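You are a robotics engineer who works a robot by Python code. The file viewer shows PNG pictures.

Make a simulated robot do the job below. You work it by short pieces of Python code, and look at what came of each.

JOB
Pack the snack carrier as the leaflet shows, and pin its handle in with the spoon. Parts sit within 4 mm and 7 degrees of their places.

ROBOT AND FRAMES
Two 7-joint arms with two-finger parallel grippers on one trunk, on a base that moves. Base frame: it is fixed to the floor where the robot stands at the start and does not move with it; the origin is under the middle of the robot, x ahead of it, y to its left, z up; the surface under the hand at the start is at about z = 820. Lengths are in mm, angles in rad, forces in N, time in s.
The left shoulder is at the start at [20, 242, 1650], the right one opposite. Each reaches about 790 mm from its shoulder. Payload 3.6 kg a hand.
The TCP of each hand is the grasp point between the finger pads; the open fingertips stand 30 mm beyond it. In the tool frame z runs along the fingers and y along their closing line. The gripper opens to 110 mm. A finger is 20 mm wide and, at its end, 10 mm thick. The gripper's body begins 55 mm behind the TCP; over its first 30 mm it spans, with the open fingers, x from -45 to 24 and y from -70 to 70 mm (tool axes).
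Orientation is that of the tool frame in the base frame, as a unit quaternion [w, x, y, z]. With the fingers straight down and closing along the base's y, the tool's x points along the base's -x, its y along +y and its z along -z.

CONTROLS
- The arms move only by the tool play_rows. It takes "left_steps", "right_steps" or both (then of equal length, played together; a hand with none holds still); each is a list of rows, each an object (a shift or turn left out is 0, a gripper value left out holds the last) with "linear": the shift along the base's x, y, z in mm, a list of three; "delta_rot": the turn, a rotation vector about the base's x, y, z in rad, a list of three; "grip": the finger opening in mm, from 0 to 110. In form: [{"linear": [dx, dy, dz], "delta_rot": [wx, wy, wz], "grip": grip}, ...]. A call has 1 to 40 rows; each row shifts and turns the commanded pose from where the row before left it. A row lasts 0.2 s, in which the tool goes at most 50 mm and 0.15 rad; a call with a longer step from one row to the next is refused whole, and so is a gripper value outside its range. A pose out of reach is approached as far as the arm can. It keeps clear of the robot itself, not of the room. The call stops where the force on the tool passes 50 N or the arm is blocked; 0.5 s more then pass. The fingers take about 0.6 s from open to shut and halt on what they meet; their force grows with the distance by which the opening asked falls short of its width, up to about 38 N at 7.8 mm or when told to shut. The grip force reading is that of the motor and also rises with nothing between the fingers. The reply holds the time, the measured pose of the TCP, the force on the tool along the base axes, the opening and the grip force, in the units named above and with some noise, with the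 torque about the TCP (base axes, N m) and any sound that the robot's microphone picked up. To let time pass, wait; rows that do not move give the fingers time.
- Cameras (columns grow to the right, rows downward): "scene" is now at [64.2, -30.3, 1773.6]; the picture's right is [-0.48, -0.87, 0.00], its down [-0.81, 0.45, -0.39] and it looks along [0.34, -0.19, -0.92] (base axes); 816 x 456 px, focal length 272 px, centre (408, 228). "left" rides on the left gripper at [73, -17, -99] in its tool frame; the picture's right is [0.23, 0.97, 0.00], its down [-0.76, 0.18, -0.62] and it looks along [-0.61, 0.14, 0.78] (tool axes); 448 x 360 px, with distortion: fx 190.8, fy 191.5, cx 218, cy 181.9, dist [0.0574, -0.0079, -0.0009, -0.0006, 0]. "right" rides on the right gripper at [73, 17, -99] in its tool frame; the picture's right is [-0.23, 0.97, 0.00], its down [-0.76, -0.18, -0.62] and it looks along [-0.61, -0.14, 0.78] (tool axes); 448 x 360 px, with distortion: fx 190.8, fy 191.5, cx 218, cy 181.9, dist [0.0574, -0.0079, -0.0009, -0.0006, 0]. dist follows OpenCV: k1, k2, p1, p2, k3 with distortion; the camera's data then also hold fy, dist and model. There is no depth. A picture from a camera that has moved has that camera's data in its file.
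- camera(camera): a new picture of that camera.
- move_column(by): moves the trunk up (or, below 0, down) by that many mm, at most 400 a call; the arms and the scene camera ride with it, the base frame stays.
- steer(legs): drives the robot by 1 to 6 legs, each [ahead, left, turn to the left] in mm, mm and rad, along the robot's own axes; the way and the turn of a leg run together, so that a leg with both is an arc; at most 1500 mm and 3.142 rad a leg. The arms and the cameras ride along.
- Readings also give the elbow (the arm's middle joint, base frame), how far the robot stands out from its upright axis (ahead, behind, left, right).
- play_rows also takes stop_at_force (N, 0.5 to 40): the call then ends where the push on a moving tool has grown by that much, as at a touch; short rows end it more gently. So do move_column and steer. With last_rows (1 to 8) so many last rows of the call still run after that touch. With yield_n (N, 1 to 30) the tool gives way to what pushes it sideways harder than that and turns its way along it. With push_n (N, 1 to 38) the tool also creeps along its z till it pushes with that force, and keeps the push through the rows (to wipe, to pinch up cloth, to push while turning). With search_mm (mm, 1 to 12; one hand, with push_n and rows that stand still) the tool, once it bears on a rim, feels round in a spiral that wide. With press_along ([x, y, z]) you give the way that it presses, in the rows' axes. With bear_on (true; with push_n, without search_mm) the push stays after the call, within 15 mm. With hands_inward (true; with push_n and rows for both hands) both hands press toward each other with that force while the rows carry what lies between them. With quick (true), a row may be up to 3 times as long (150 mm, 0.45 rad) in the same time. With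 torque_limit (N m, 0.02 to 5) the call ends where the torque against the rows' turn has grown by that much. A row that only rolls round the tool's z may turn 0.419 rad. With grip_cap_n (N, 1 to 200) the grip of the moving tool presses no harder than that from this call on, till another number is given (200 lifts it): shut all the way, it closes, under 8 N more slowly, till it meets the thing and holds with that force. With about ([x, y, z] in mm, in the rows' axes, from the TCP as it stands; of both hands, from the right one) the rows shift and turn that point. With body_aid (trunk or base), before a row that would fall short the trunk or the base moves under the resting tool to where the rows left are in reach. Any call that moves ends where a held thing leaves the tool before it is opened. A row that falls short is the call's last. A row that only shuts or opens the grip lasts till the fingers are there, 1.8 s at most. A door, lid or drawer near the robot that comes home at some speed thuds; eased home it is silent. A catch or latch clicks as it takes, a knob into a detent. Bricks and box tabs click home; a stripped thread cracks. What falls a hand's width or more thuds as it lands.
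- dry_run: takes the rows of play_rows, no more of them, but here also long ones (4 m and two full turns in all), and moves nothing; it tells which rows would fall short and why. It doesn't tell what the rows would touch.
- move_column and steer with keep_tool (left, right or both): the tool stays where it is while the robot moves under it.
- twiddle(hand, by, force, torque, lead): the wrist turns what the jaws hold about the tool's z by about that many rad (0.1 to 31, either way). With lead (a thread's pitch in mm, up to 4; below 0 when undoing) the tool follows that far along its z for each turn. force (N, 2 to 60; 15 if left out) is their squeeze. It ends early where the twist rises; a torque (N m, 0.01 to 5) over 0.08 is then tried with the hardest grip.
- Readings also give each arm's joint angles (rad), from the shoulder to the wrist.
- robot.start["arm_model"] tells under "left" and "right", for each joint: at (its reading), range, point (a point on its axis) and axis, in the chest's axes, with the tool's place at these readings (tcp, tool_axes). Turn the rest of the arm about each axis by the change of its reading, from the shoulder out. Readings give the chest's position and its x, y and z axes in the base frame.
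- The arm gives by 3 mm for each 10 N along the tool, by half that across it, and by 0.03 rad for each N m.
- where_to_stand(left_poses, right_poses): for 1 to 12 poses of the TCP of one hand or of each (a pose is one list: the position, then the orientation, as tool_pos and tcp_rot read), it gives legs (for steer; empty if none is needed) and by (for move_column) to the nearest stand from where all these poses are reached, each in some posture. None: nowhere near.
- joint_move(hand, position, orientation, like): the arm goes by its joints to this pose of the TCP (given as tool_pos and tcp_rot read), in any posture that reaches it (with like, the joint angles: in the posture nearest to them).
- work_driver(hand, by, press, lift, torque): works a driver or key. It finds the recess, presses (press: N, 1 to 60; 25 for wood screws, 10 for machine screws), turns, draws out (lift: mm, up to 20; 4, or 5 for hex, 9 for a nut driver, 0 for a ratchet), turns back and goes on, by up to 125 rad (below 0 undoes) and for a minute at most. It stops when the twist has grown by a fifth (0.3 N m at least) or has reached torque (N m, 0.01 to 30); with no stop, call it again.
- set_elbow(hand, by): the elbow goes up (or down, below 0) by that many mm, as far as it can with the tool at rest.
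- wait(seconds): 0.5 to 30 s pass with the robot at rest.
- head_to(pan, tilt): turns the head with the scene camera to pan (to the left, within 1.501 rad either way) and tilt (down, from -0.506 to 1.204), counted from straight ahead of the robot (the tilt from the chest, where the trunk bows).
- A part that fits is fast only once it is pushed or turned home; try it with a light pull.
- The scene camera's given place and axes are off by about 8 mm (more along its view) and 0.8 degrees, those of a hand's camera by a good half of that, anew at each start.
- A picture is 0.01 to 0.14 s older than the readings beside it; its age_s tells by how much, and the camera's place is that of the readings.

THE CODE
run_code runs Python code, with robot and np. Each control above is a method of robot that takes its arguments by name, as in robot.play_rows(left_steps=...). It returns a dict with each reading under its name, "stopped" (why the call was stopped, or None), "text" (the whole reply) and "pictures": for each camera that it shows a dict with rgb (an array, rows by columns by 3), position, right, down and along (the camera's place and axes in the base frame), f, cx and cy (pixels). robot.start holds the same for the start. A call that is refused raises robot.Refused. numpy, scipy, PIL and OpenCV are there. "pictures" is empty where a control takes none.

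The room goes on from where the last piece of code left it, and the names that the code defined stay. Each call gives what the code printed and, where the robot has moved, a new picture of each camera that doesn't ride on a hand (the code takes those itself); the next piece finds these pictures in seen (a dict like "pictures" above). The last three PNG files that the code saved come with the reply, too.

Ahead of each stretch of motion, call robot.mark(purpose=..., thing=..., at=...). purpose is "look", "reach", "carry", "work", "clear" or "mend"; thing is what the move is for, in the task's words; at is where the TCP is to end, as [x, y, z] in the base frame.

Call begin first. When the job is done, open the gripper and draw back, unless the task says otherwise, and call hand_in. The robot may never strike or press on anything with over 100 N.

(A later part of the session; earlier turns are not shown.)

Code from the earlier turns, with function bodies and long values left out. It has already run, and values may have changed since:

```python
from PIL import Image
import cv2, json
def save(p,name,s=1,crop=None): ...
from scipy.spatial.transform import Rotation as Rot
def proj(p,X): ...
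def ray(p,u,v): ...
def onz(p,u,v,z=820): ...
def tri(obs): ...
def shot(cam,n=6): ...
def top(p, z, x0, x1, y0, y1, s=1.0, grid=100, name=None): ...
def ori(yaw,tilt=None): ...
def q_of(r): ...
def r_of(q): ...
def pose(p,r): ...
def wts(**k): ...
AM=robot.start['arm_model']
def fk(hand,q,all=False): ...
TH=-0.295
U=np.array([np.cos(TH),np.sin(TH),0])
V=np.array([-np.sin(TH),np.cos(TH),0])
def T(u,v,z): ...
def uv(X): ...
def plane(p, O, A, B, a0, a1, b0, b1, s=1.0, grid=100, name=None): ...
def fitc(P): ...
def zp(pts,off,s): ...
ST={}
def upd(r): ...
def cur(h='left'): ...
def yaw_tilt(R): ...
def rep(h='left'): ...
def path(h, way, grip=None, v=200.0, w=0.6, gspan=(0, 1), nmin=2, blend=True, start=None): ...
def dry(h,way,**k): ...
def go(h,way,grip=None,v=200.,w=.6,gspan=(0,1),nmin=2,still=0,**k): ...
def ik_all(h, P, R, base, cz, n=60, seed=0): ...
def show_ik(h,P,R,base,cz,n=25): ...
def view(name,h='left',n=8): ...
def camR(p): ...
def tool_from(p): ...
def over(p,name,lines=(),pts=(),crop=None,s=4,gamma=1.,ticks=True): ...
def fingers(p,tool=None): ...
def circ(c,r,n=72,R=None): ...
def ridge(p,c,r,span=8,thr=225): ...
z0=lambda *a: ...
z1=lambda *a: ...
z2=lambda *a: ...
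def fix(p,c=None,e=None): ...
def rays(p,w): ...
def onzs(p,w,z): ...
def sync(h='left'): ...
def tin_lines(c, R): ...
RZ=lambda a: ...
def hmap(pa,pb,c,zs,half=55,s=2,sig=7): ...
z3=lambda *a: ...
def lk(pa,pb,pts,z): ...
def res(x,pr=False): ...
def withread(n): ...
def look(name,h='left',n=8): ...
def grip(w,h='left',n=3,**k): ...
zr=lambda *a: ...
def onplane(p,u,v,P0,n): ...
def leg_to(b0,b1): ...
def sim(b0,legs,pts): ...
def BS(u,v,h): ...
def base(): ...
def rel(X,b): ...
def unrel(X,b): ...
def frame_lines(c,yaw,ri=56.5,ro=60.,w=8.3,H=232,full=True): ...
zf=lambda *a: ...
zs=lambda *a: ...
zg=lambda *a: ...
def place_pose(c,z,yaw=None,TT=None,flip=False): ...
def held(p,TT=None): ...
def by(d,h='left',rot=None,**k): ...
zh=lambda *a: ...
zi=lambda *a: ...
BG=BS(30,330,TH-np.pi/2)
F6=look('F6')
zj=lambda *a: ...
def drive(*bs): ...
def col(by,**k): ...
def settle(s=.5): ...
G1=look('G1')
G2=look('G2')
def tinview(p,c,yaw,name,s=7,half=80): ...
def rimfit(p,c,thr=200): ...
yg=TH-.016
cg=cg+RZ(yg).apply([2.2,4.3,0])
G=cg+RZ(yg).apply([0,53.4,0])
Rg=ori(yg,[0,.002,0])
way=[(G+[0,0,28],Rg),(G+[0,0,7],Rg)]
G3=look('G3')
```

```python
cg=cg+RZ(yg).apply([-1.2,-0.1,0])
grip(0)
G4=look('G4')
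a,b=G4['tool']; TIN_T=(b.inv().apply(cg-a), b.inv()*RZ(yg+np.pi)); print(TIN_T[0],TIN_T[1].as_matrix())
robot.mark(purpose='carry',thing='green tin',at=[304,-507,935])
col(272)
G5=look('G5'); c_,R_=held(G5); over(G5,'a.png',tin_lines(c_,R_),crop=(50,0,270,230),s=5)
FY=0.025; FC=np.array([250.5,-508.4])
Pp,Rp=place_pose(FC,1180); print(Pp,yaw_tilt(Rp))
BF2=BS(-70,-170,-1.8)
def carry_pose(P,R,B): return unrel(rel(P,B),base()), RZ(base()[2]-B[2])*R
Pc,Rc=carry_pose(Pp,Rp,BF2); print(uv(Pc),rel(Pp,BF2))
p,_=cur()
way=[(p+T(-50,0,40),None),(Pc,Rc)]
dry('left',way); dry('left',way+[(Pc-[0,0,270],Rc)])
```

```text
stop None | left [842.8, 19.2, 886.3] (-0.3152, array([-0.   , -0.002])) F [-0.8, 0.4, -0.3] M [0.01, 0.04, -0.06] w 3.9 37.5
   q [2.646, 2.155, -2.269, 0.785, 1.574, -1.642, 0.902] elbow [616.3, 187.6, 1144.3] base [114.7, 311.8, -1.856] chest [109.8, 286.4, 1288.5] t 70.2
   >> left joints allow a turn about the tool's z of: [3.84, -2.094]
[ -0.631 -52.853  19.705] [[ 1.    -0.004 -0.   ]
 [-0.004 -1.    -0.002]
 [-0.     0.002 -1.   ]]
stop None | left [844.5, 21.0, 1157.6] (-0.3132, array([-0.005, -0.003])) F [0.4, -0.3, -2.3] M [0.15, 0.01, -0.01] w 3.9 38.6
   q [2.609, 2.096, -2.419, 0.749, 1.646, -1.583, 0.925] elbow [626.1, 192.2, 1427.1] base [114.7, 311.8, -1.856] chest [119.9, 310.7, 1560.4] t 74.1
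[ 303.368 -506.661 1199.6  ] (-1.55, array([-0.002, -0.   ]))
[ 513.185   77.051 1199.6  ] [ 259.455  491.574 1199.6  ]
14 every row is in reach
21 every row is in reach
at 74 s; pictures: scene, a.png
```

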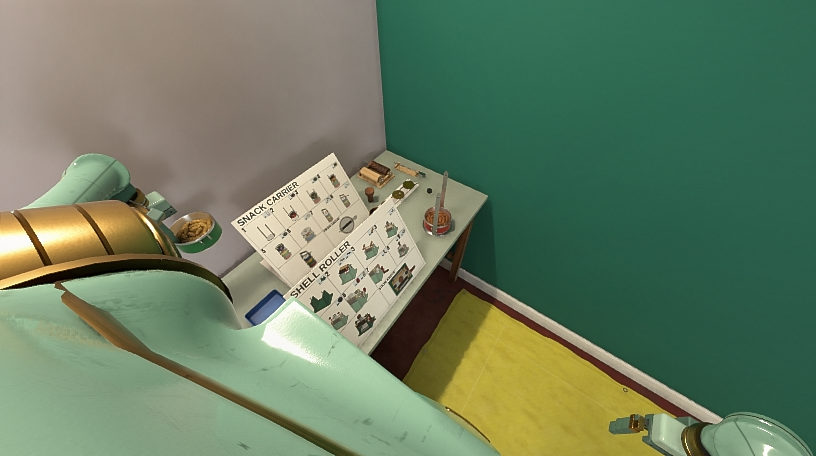

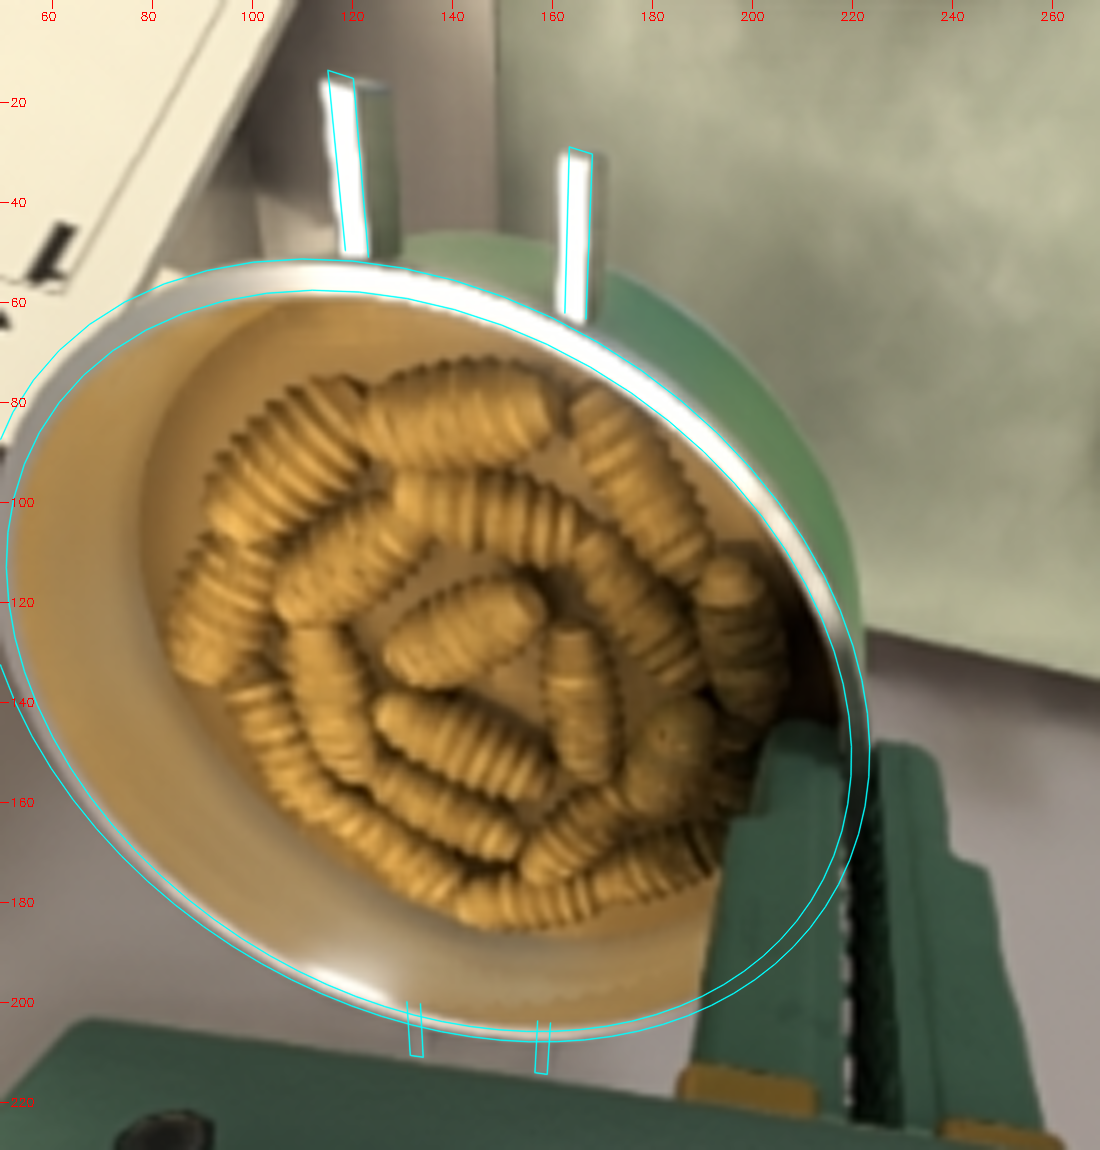

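```python
TIN_T=(TIN_T[0]+[-.5,-.3,0],TIN_T[1])
Pp,Rp=place_pose(FC,1195); Pc,Rc=carry_pose(Pp,Rp,BF2)
way=[(p+T(-50,10,58),None),(Pc,Rc)]
if 'every row' in dry('left',way): go('left',way)
```

```text
15 every row is in reach
stop None | left [514.3, -76.6, 1215.3] (-1.6076, array([-0.002, -0.007])) F [0.9, -1.0, -1.9] M [-0.01, -0.09, 0.01] w 3.9 37.6
   q [2.1, 1.74, -2.557, 1.99, 1.681, -1.395, 0.997] elbow [646.0, 152.9, 1519.9] base [114.7, 311.8, -1.856] chest [119.6, 310.5, 1560.2] t 77.6
   >> left joints allow a turn about the tool's z of: [4.014, -1.92]
at 78 s; pictures: scene
```

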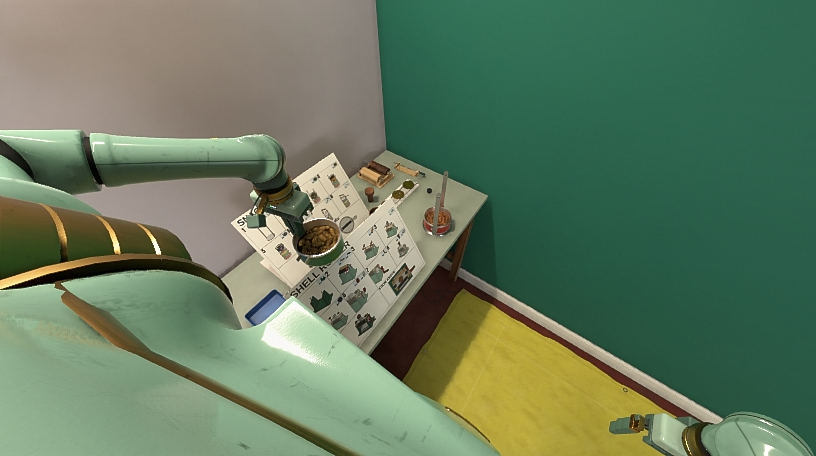

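```python
def selfmotion(h,q,steps=60,ds=.08):
    P,Tm=fk(h,q); out=[]
    for sg in(1,-1):
        x=np.array(q,float); prev=None; L=[]
        for i in range(steps):
            p,M,pts,ax=fk(h,x,True); J=np.r_[np.cross(ax,p-pts).T/300,ax.T]; n=np.linalg.svd(J)[2][-1]
            n=n*sg if prev is None else n*np.sign(n@prev); prev=n; x=x+ds*n
            for k in range(3):
                p,M,pts,ax=fk(h,x,True); J=np.r_[np.cross(ax,p-pts).T/300,ax.T]; x=x+np.linalg.pinv(J)@np.r_[(P-p)/300,Rot.from_matrix(Tm@M.T).as_rotvec()]
            L.append((x.copy(),pts[3]))
            rg=np.array(AM[h]['range'])
            if (x<rg[:,0]).any() or (x>rg[:,1]).any(): break
        out.append(L)
    return out
for L in selfmotion('left',ST['left_joint angles'],80):
    print('--')
    for x,e in L[::6]: print(np.round(x,2),np.round(e))
```

```text
--
[ 2.16  1.76 -2.6   1.99  1.68 -1.42  1.  ] [ -2. 551. -46.]
--
[ 2.04  1.73 -2.51  1.99  1.68 -1.37  0.99] [  2. 553. -37.]
[ 1.68  1.68 -2.21  1.99  1.68 -1.29  0.99] [ 11. 555. -20.]
[ 1.33  1.66 -1.88  1.99  1.69 -1.24  0.98] [ 17. 555. -10.]
[ 0.98  1.66 -1.56  1.99  1.69 -1.2   0.97] [ 22. 555.  -3.]
[ 0.63  1.66 -1.23  1.99  1.69 -1.16  0.97] [ 27. 555.   5.]
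[ 0.28  1.68 -0.91  1.99  1.69 -1.11  0.96] [ 34. 554.  14.]
[-0.08  1.73 -0.61  1.99  1.7  -1.02  0.95] [ 46. 552.  30.]
[-0.41  1.88 -0.4   1.99  1.72 -0.81  0.92] [ 78. 543.  64.]
[-0.64  2.11 -0.37  1.99  1.8  -0.5   0.82] [132. 515. 103.]
[-0.77  2.3  -0.41  1.99  2.02 -0.25  0.59] [178. 482. 122.]
[-0.83  2.38 -0.44  1.99  2.35 -0.15  0.27] [198. 466. 126.]
[-0.85  2.42 -0.46  1.99  2.69 -0.12 -0.07] [208. 457. 127.]
at 78 s; pictures: none, as the robot has not moved
```

```python
drive(BF2)
Pp,Rp=place_pose(FC,1124)
go('left',[(Pp,Rp)],v=80,still=2)
for L in selfmotion('left',ST['left_joint angles'],80):
    print('--')
    for x,e in L[::8]: print(np.round(x,2),np.round(e))
G6=look('G6'); over(G6,'a.png',frame_lines(FC,FY,56.7,59.7,H=234)+tin_lines(*held(G6)),crop=(50,0,270,230),s=5)
```

```text
stop None | left [302.9, -502.5, 1214.1] (-1.5538, array([-0.001, -0.001])) F [0.0, -0.5, -2.1] M [-0.01, -0.12, -0.03] w 3.9 37.9
   q [2.098, 1.735, -2.555, 1.986, 1.689, -1.4, 0.998] elbow [426.7, -265.8, 1519.9] base [-108.7, -139.4, -1.8] chest [-111.6, -137.3, 1559.2] t 82.7
stop None | left [306.4, -505.7, 1144.0] (-1.5538, array([-0.001, -0.001])) F [0.4, 0.7, -1.7] M [0.03, -0.11, -0.03] w 3.9 38.3
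   q [1.625, 1.478, -2.426, 1.82, 1.571, -0.927, 0.935] elbow [406.6, -329.9, 1538.8] base [-108.6, -139.2, -1.8] chest [-112.2, -136.1, 1561.4] t 84.5
   >> left joints allow a turn about the tool's z of: [3.84, -1.92]
--
[ 1.68  1.47 -2.49  1.82  1.57 -0.92  0.93] [ 70. 551. -20.]
--
[ 1.57  1.48 -2.37  1.82  1.57 -0.94  0.93] [ 67. 551. -23.]
[ 1.14  1.5  -1.9   1.82  1.56 -0.98  0.93] [ 59. 551. -31.]
[ 0.7   1.51 -1.44  1.82  1.56 -1.02  0.93] [ 54. 551. -37.]
[ 0.26  1.5  -0.97  1.82  1.56 -1.06  0.93] [ 48. 551. -43.]
[-0.16  1.45 -0.5   1.82  1.55 -1.13  0.93] [ 37. 550. -57.]
[-0.43  1.24 -0.06  1.82  1.52 -1.4   0.92] [   4.  537. -107.]
[-0.37  0.87  0.21  1.82  1.47 -1.84  0.89] [ -24.  485. -194.]
[-0.21  0.51  0.44  1.82  1.37 -2.25  0.81] [ -10.  404. -268.]
[ 0.01  0.18  0.7   1.82  1.14 -2.52  0.59] [  46.  316. -305.]
[ 0.23 -0.02  0.94  1.82  0.78 -2.5   0.24] [ 107.  259. -302.]
at 85 s; pictures: scene, a.png
```

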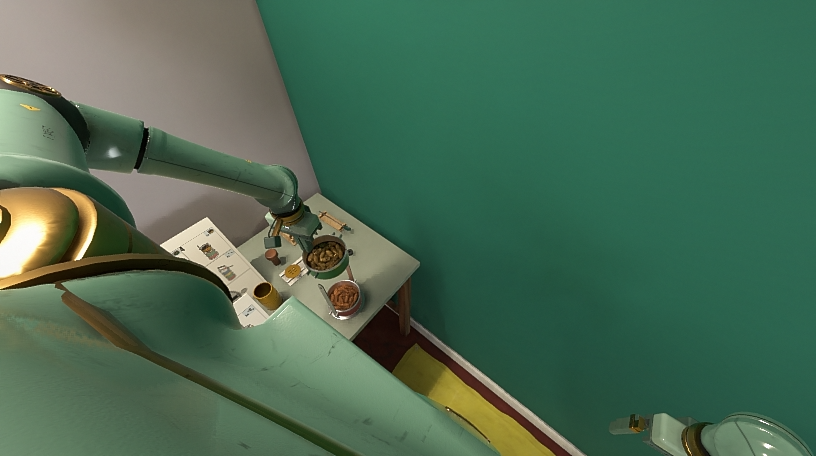

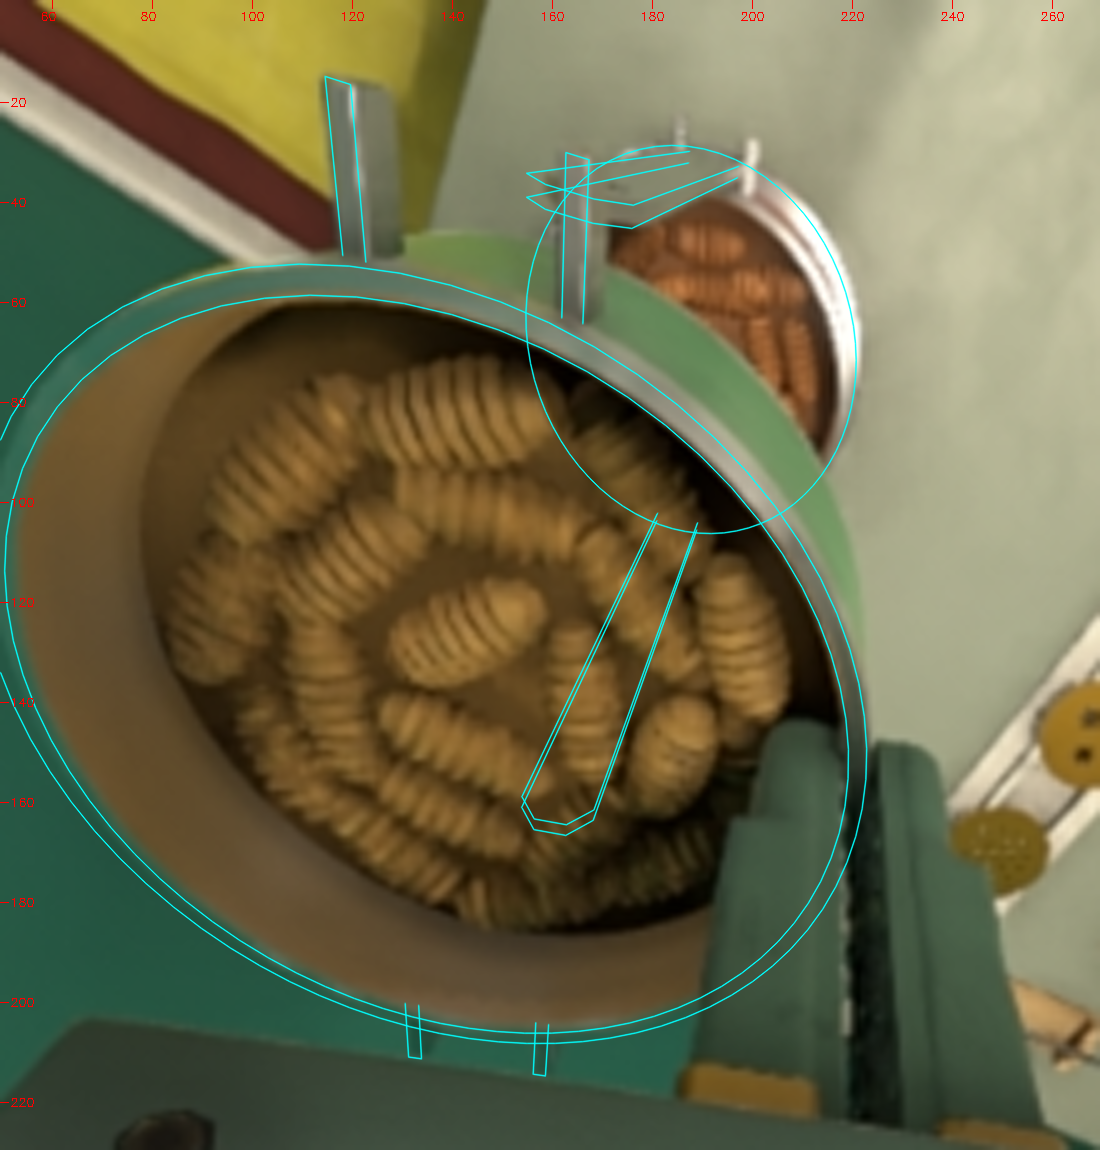

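```python
r=upd(robot.set_elbow(hand='left',by=-110)); rep(); settle()
G7=look('G7'); over(G7,'a.png',frame_lines(FC,FY,56.7,59.7,H=234)+tin_lines(*held(G7)),crop=(30,0,270,230),s=5)
over(G7,'b.png',crop=(105,5,230,100),s=10)
print(held(G7)[0]); print(np.array(lk(G5|{k:G7[k] for k in('position','right','down','along')},G7,[held(G7)[0]+[a,b,-18] for a,b in[(0,25),(0,-25),(-25,0),(20,0)]],0)))
```

```text
stop None | left [306.4, -505.3, 1143.8] (-1.5538, array([ 0.   , -0.003])) F [0.5, 0.0, -1.9] M [-0.02, -0.13, 0.01] w 3.9 37.6
   q [-0.393, 1.347, -0.18, 1.824, 1.536, -1.271, 0.932] elbow [413.0, -280.0, 1476.6] base [-108.5, -139.2, -1.8] chest [-112.2, -136.5, 1558.8] t 87.6
   >> left hand out of reach, approached as far as the arm can: row 1
settled [306.3, -505.4, 1143.8] (-1.5538, array([-0.001, -0.001])) [0.4, -0.4, -2.0] [-0.04, -0.15, 0.02] 3.9
[ 253.146 -507.461 1124.173]
[[0.75 1.   0.64]
 [0.   0.25 0.78]
 [0.5  0.25 0.79]
 [0.5  2.25 0.59]]
at 88 s; pictures: scene, a.png, b.png
```

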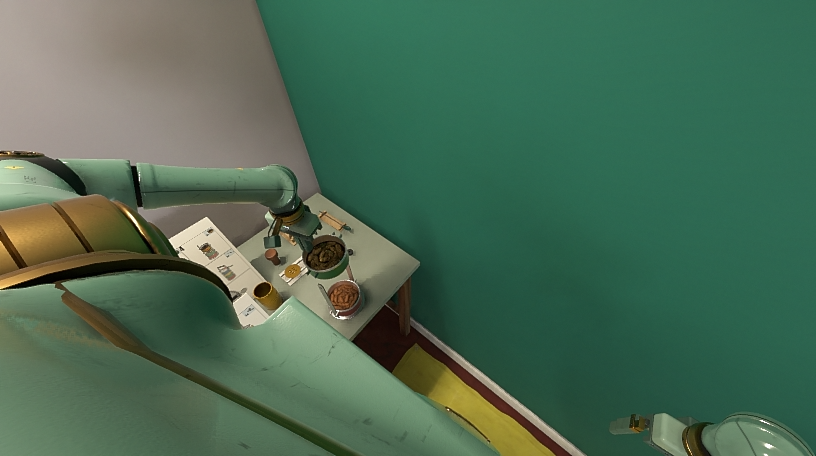

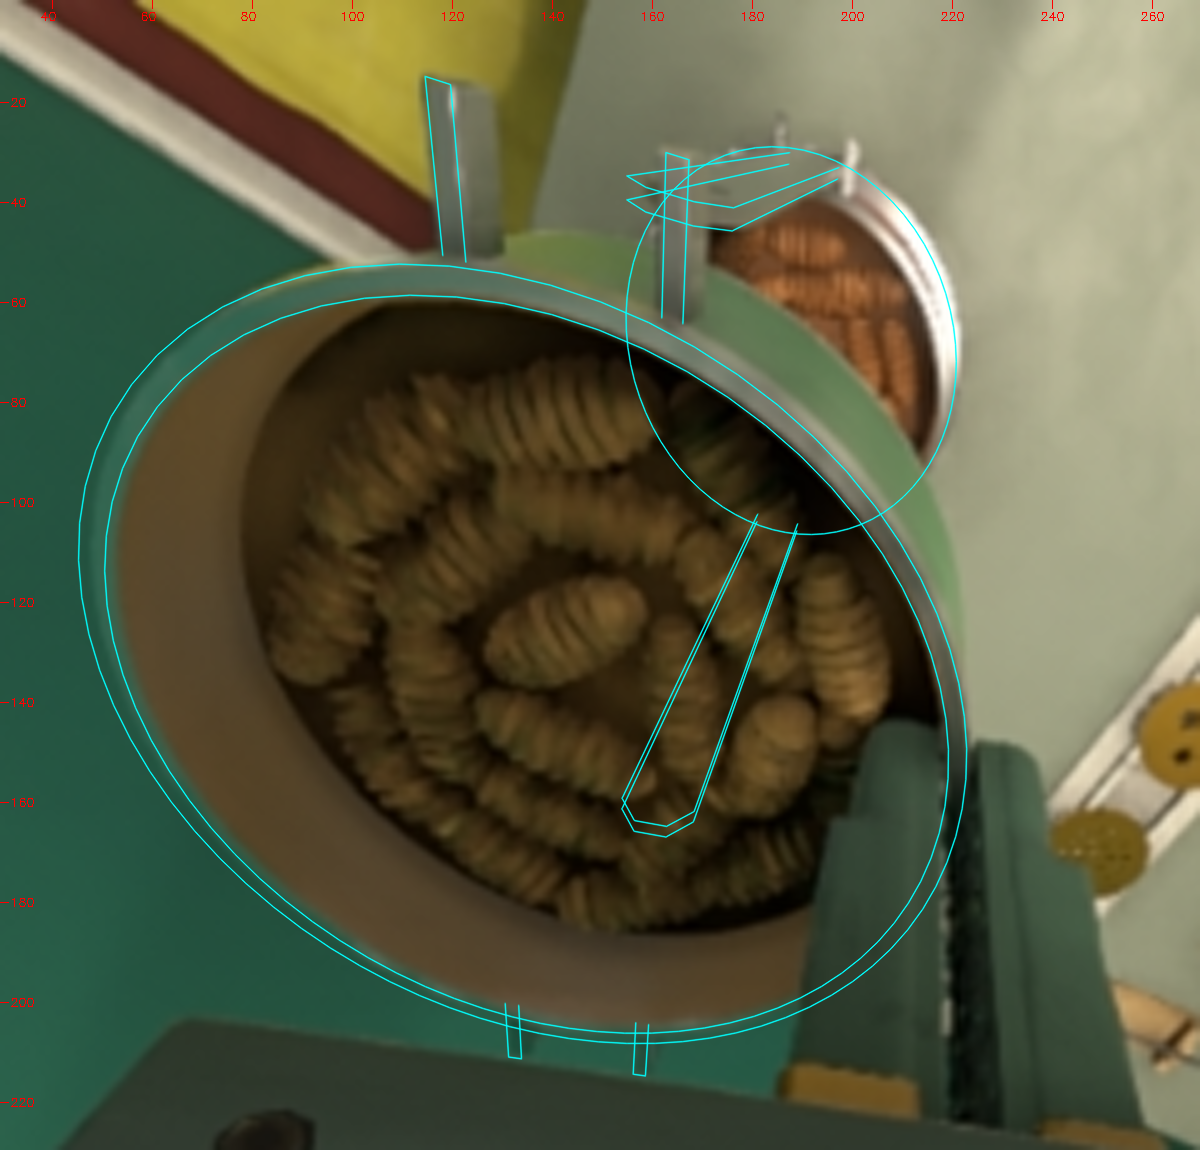

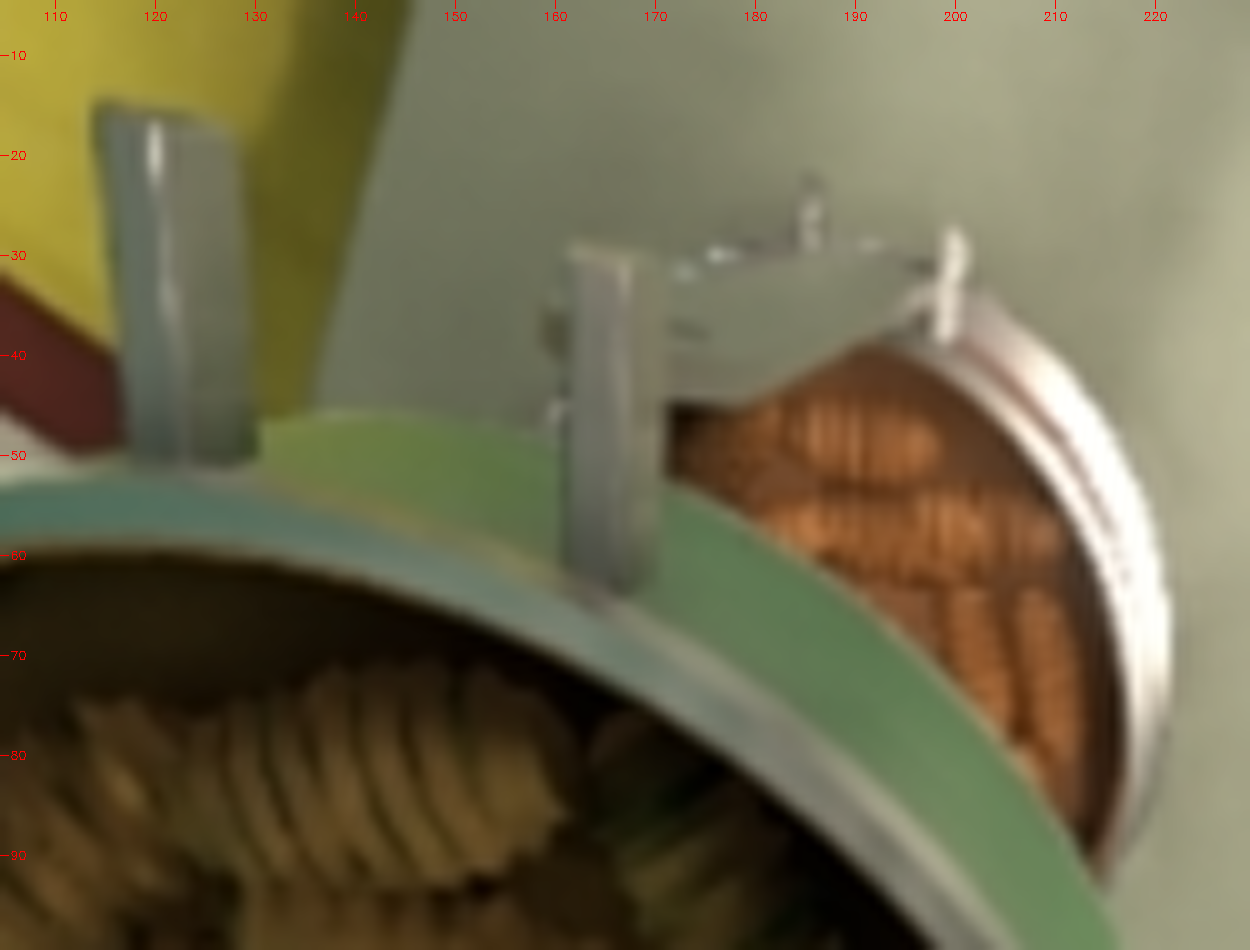

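```python
TIN_T=(TIN_T[0]+[.3,.2,0],TIN_T[1])
zk=lambda *a: zp([a],(105,5),10)[0]
l1,l2=onz(G7,*zk(811,178),866),onz(G7,*zk(955,228),866); sh=onz(G7,*zk(745,405),1045); sh2=onz(G7,*zk(541,343),1045)
print(l1,l2,(l1+l2)/2-RZ(.016).apply([0,67.7,0]),sh-RZ(FY).apply([8.3,56.7,0]),sh2-RZ(FY).apply([-8.3,56.7,0]))
FC=np.array([251.6,-507.4])
P1,Rp=place_pose(FC,1108); P2,_=place_pose(FC,1069)
go('left',[(P1,None),(P2,None)],v=24,stop_at_force=4,still=2)
G8=look('G8'); print(held(G8)[0]); over(G8,'a.png',crop=(105,5,230,100),s=10)
over(G8,'b.png',frame_lines(FC,FY,56.7,59.7,H=234)+tin_lines(*held(G8)),crop=(105,5,230,100),s=8)
```

```text
[ 241.656 -439.348  866.   ] [ 263.197 -439.402  866.   ] [ 253.509 -507.066  866.   ] [ 252.777 -507.441 1045.   ] [ 253.155 -507.315 1045.   ]
stop None | left [302.9, -505.6, 1088.8] (-1.5538, array([-0.001, -0.001])) F [0.8, 0.3, -3.0] M [-0.02, -0.13, 0.03] w 3.9 37.9
   q [-0.251, 1.152, -0.291, 1.676, 1.414, -1.297, 0.853] elbow [395.0, -269.2, 1418.7] base [-108.6, -139.2, -1.8] chest [-112.2, -136.5, 1558.8] t 91.4
   >> left joints allow a turn about the tool's z of: [3.84, -4.538]
[ 249.941 -507.358 1069.172]
at 91 s; pictures: scene, a.png, b.png
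```

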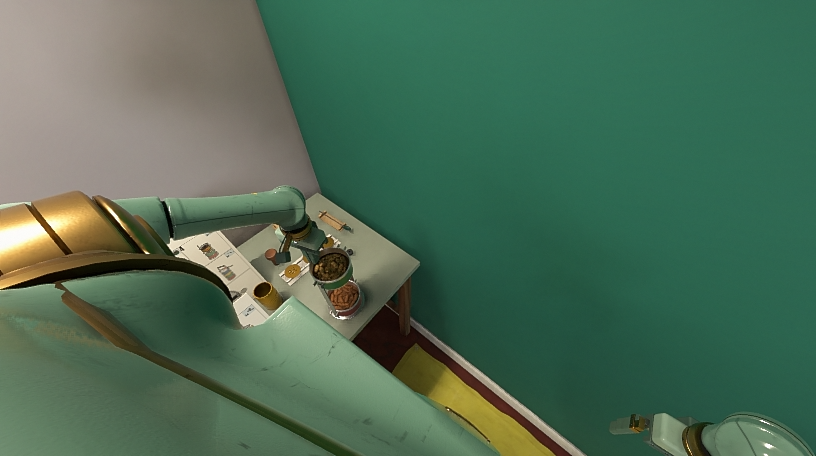

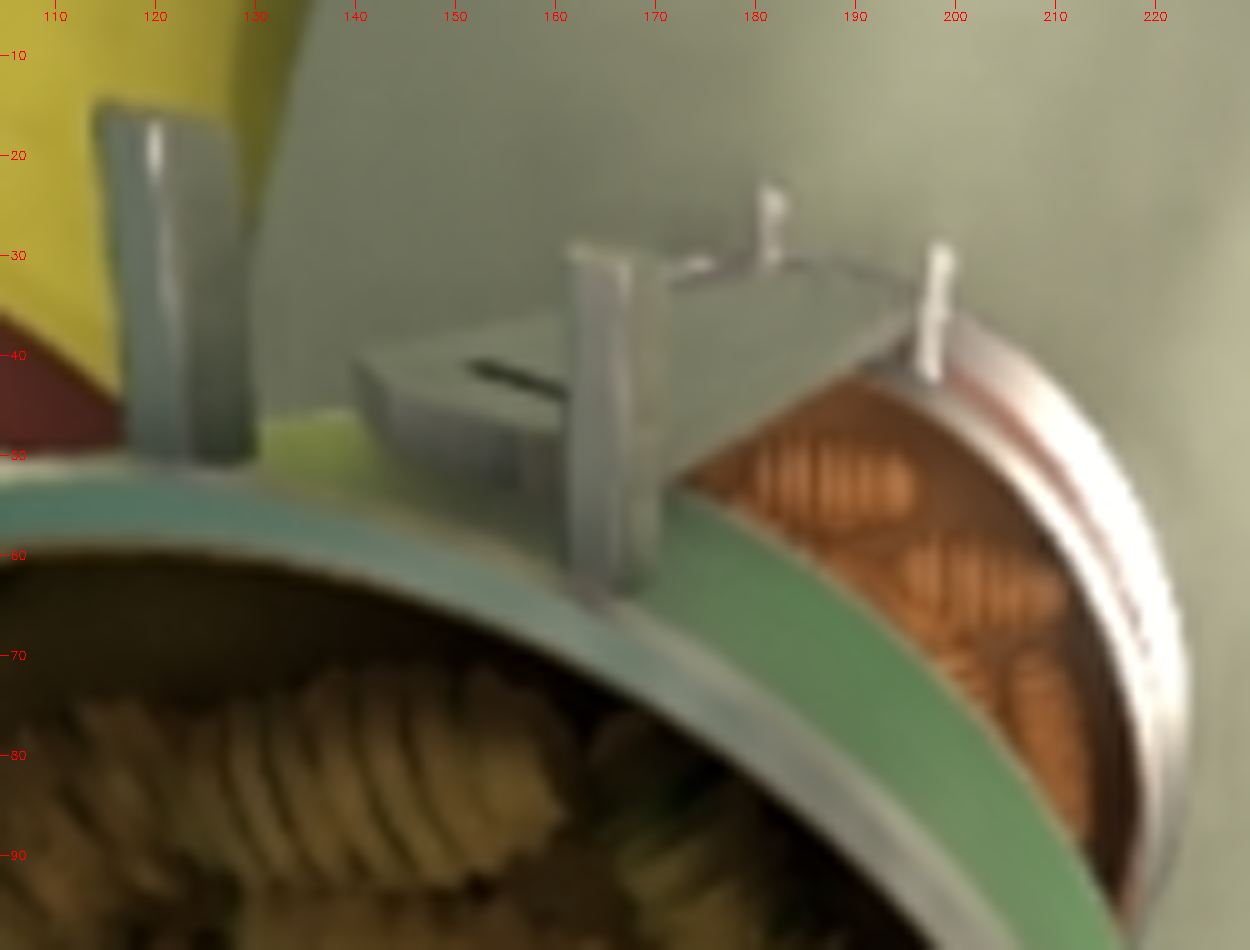

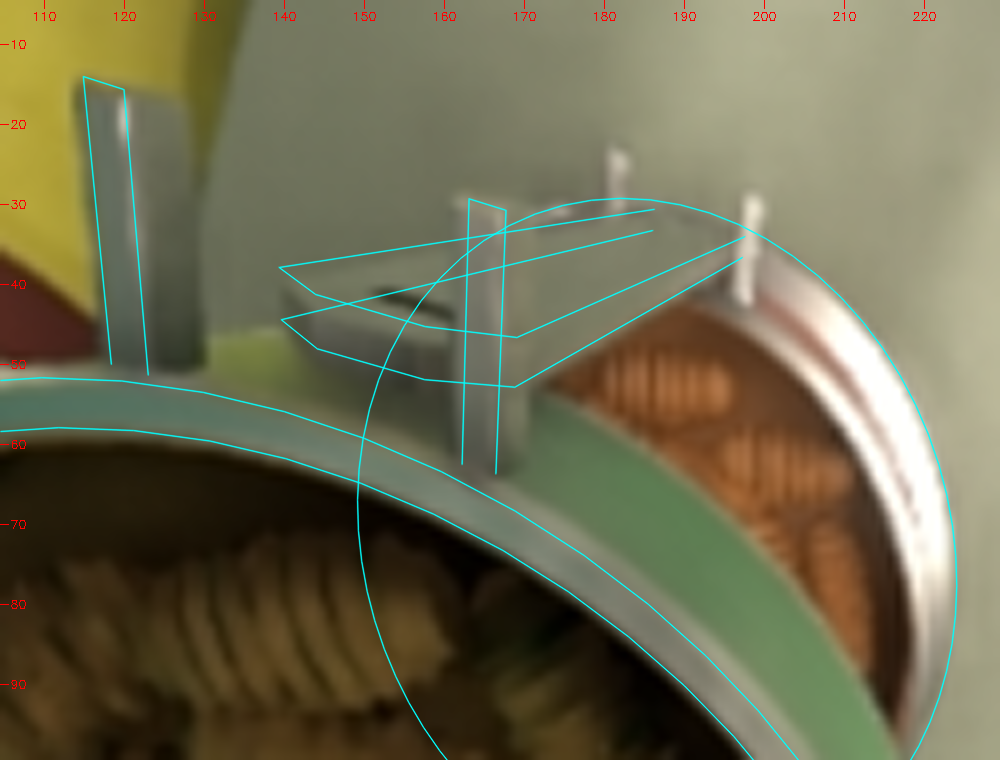

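```python
p,_=cur()
go('left',[(p+[1.6,-.7,-5],None),([p[0]+1.6,p[1]-.7,944],None)],v=24,stop_at_force=4)
if not ST['stopped']:
    G9=look('G9'); print(held(G9)[0]); over(G9,'a.png',frame_lines(FC,FY,56.7,59.7,H=150)+tin_lines(*held(G9))+tin_lines(np.r_[FC,871],RZ(FY+np.pi/2)),crop=(60,0,240,130),s=7)
```

```text
stop None | left [303.7, -506.6, 944.5] (-1.5538, array([ 0.   , -0.003])) F [0.0, 1.1, -1.9] M [0.0, -0.1, -0.01] w 3.9 37.9
   q [0.012, 0.752, -0.436, 1.044, 1.194, -1.07, 0.44] elbow [310.6, -285.8, 1319.3] base [-108.6, -139.2, -1.8] chest [-112.3, -136.6, 1558.8] t 98.2
   >> left joints allow a turn about the tool's z of: [3.491, -4.189]
[ 250.769 -508.386  924.799]
at 98 s; pictures: scene, a.png
```

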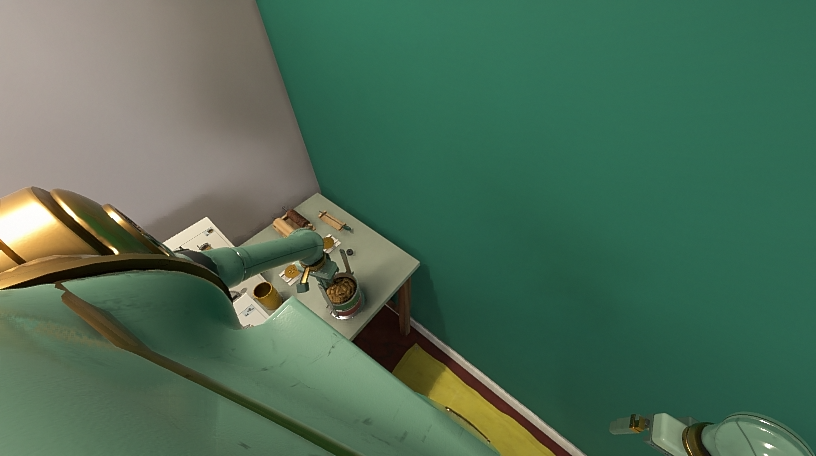

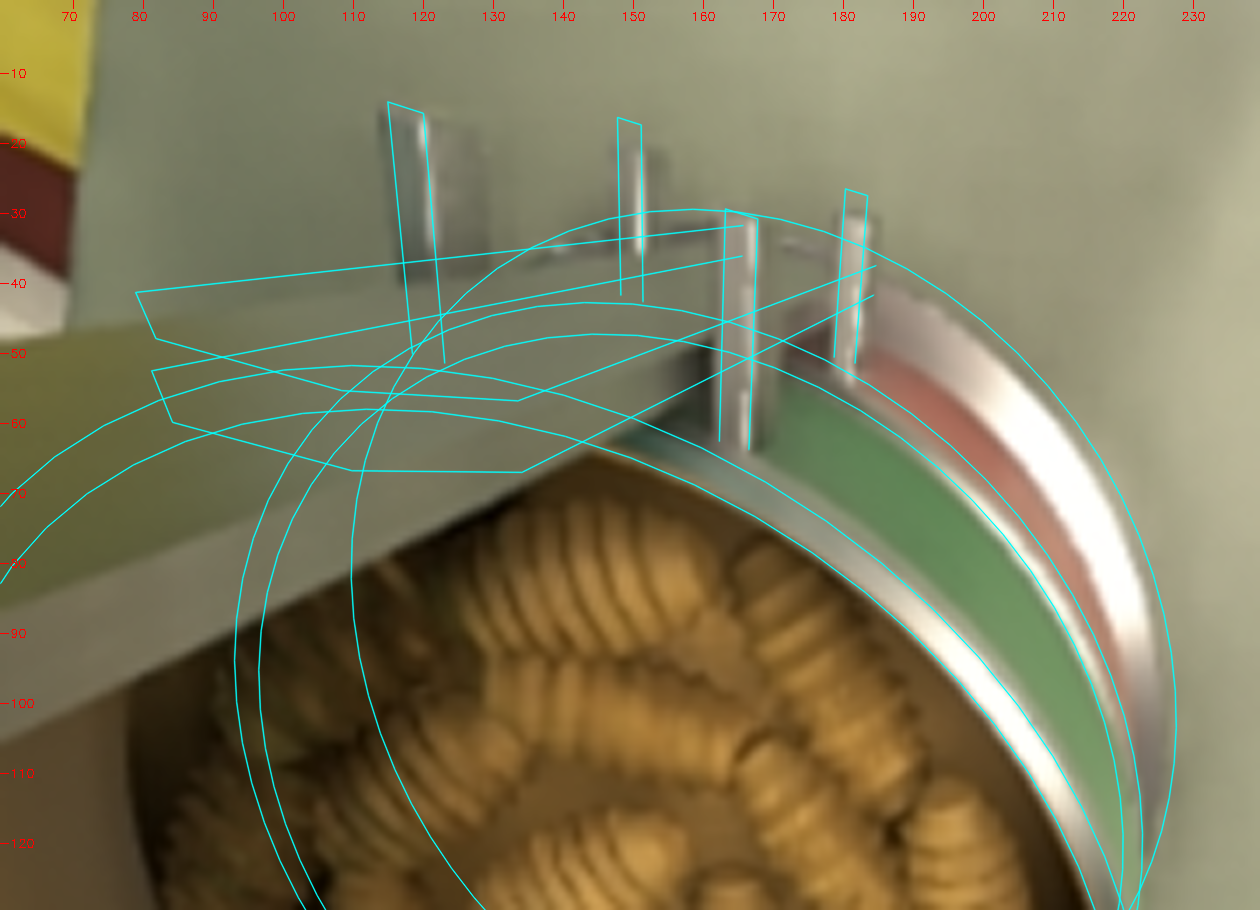

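```python
p,_=cur()
go('left',[(p+[0,-.9,-3],None),(p+[0,-.9,-16],None)],v=9,stop_at_force=4.5,still=2)
G10=look('G10'); print(held(G10)[0]); over(G10,'a.png',tin_lines(*held(G10))+tin_lines(np.r_[251,-509.6,871],RZ(FY+np.pi/2)),crop=(60,0,240,130),s=7)
S5=view('S5','scene'); over(S5,'b.png',crop=(305,255,385,330),s=12)
```

```text
stop stopped in row 8 (left hand): the force on the tool changed by as much as was asked; the commanded pose now lies on the row's line, as far along as the tool got | left [305.2, -506.6, 936.2] (-1.5538, array([-0.001, -0.001])) F [-0.7, -0.2, -1.8] M [0.01, -0.09, -0.03] w 3.9 37.8
   q [0.037, 0.731, -0.44, 0.99, 1.192, -1.051, 0.403] elbow [303.4, -287.9, 1318.0] base [-108.6, -139.2, -1.8] chest [-112.4, -136.5, 1558.8] t 100.3
   >> left joints allow a turn about the tool's z of: [3.491, -4.189]
   >> stopped in row 8 (left hand): the force on the tool changed by as much as was asked; the commanded pose now lies on the row's line, as far along as the tool got
[ 252.241 -508.358  916.572]
at 100 s; pictures: scene, a.png, b.png
```

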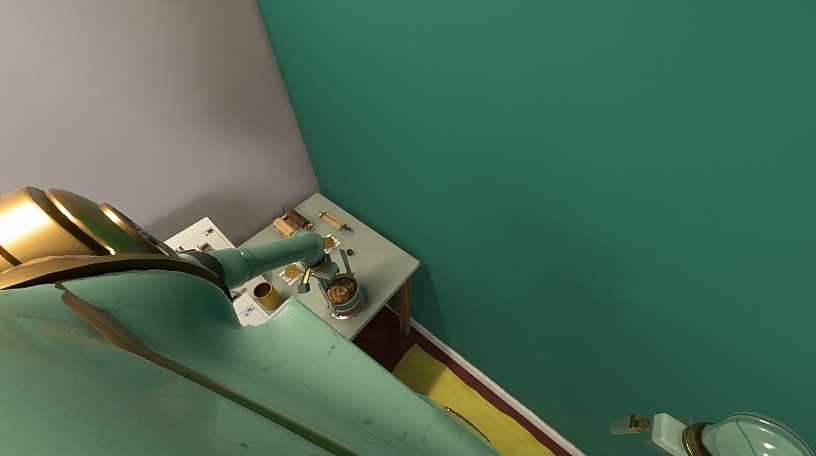

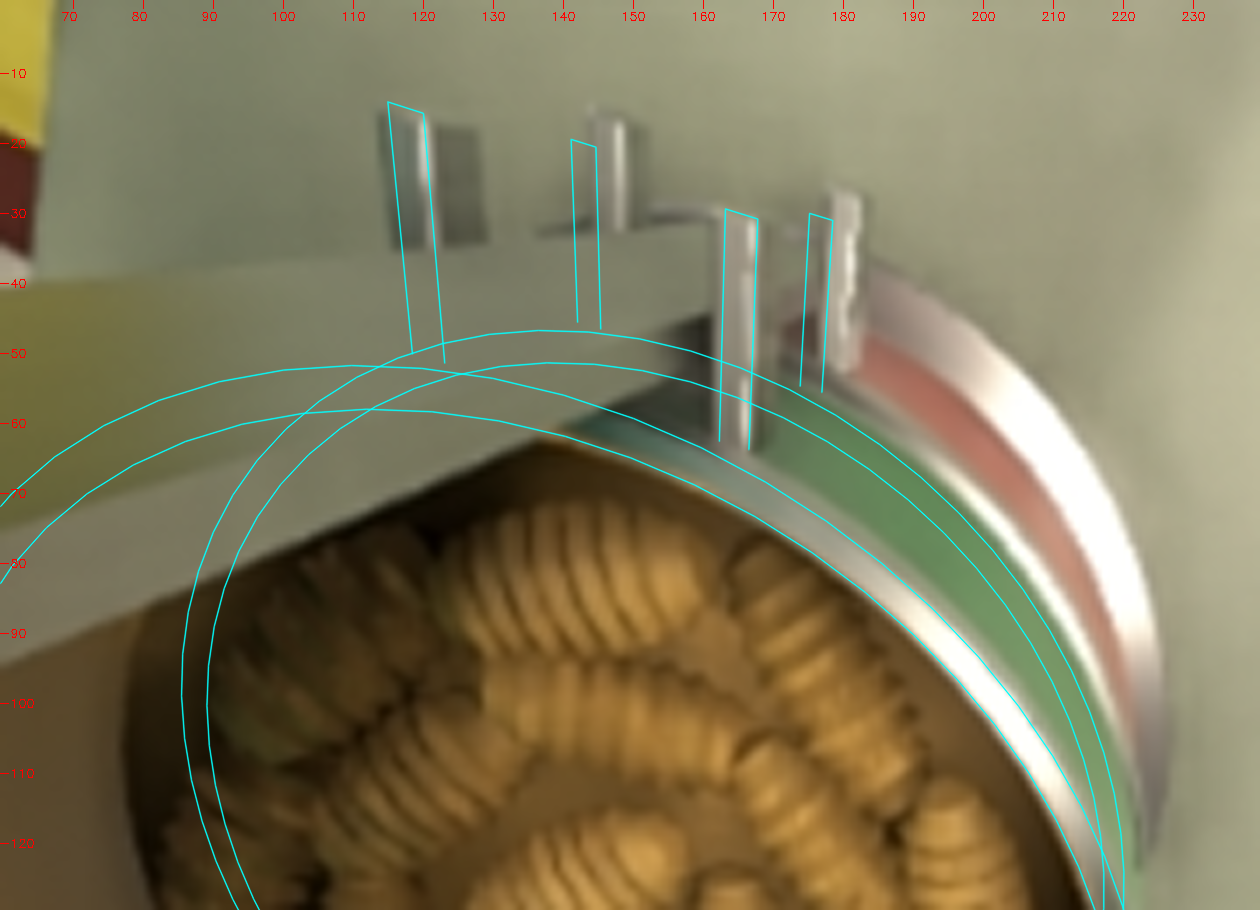

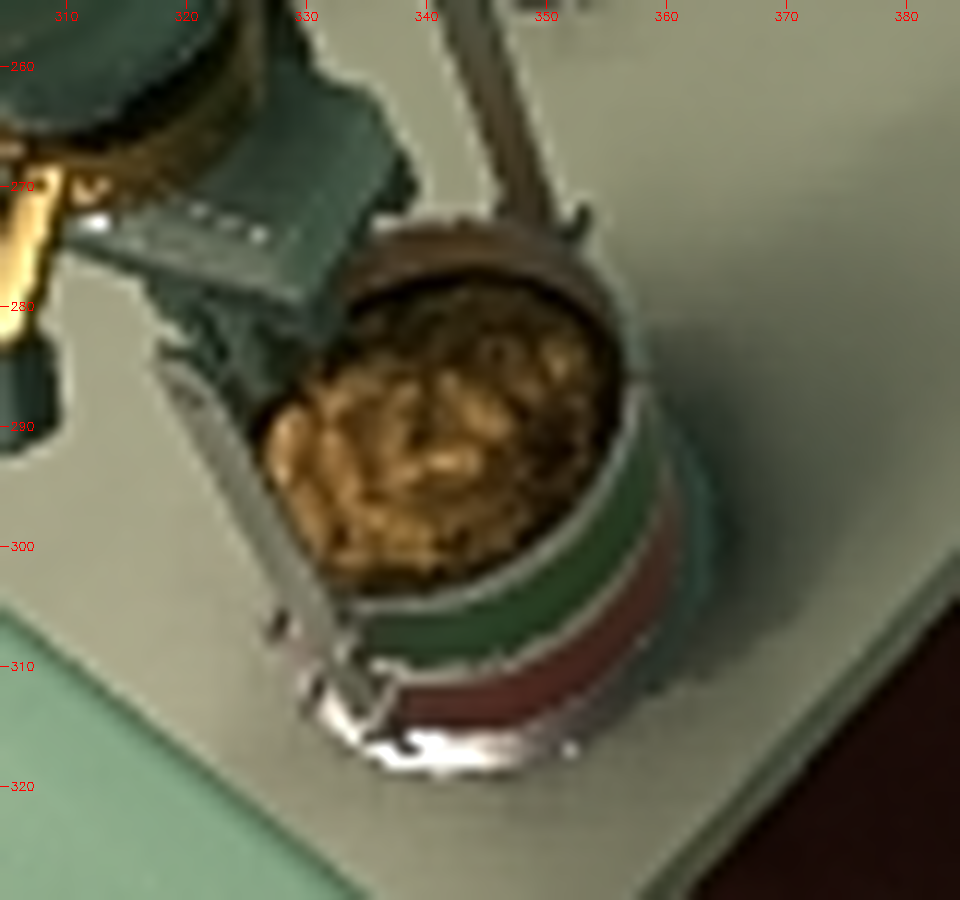

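```python
r=upd(robot.play_rows(left_steps=[{'linear':[0.2,0.3,-0.6]},{'linear':[0.1,0.3,-0.7]},{'linear':[0,0,0]},{'linear':[0,0,0]}])); rep()
robot.mark(purpose='clear',thing='green tin',at=[320,-507,1130])
grip(16,n=2)
p,R_=cur()
go('left',[(p+[0,0,35],None),(p+[15,0,100],None),(p+[15,0,190],None)],v=170,still=2)
G11=look('G11'); over(G11,'a.png',frame_lines([252,-508],FY,56.7,59.7,H=234)+tin_lines(np.array([252,-508,915.3]),RZ(FY+np.pi/2)),crop=(110,0,240,190),s=7)
S6=view('S6','scene'); over(S6,'b.png',crop=(305,235,385,330),s=12)
print(np.array(lk(F6,G11,[[470,-620,838],[440,-695,838]],0)))
```

```text
stop None | left [305.2, -506.4, 935.8] (-1.5482, array([-0.004, -0.002])) F [0.9, -1.0, 2.6] M [0.01, 0.01, 0.01] w 3.9 38.3
   q [0.037, 0.73, -0.44, 0.986, 1.194, -1.049, 0.4] elbow [303.7, -288.5, 1318.7] base [-108.5, -139.3, -1.8] chest [-112.4, -136.4, 1558.8] t 101.2
   >> left joints allow a turn about the tool's z of: [3.491, -4.189]
stop None | left [305.1, -506.5, 936.1] (-1.551, array([-0.001, -0.001])) F [0.2, -0.8, 0.5] M [0.0, -0.02, 0.01] w 15.9 0.1
   q [0.037, 0.73, -0.44, 0.988, 1.192, -1.052, 0.401] elbow [304.6, -292.7, 1317.4] base [-108.6, -139.2, -1.8] chest [-112.4, -136.4, 1558.8] t 102.4
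   >> left joints allow a turn about the tool's z of: [3.491, -4.189]
stop None | left [317.2, -506.2, 1125.1] (-1.551, array([-0.001, -0.001])) F [0.6, -1.0, 0.1] M [-0.03, -0.01, 0.0] w 15.9 0.1
   q [-0.34, 1.309, -0.239, 1.74, 1.524, -1.237, 0.852] elbow [411.8, -273.5, 1465.0] base [-108.6, -139.2, -1.8] chest [-112.4, -136.4, 1558.8] t 104.5
   >> left joints allow a turn about the tool's z of: [3.84, -2.094]
[[ 2.    3.25  0.94]
 [-5.    3.    0.23]]
at 105 s; pictures: scene, a.png, b.png
```

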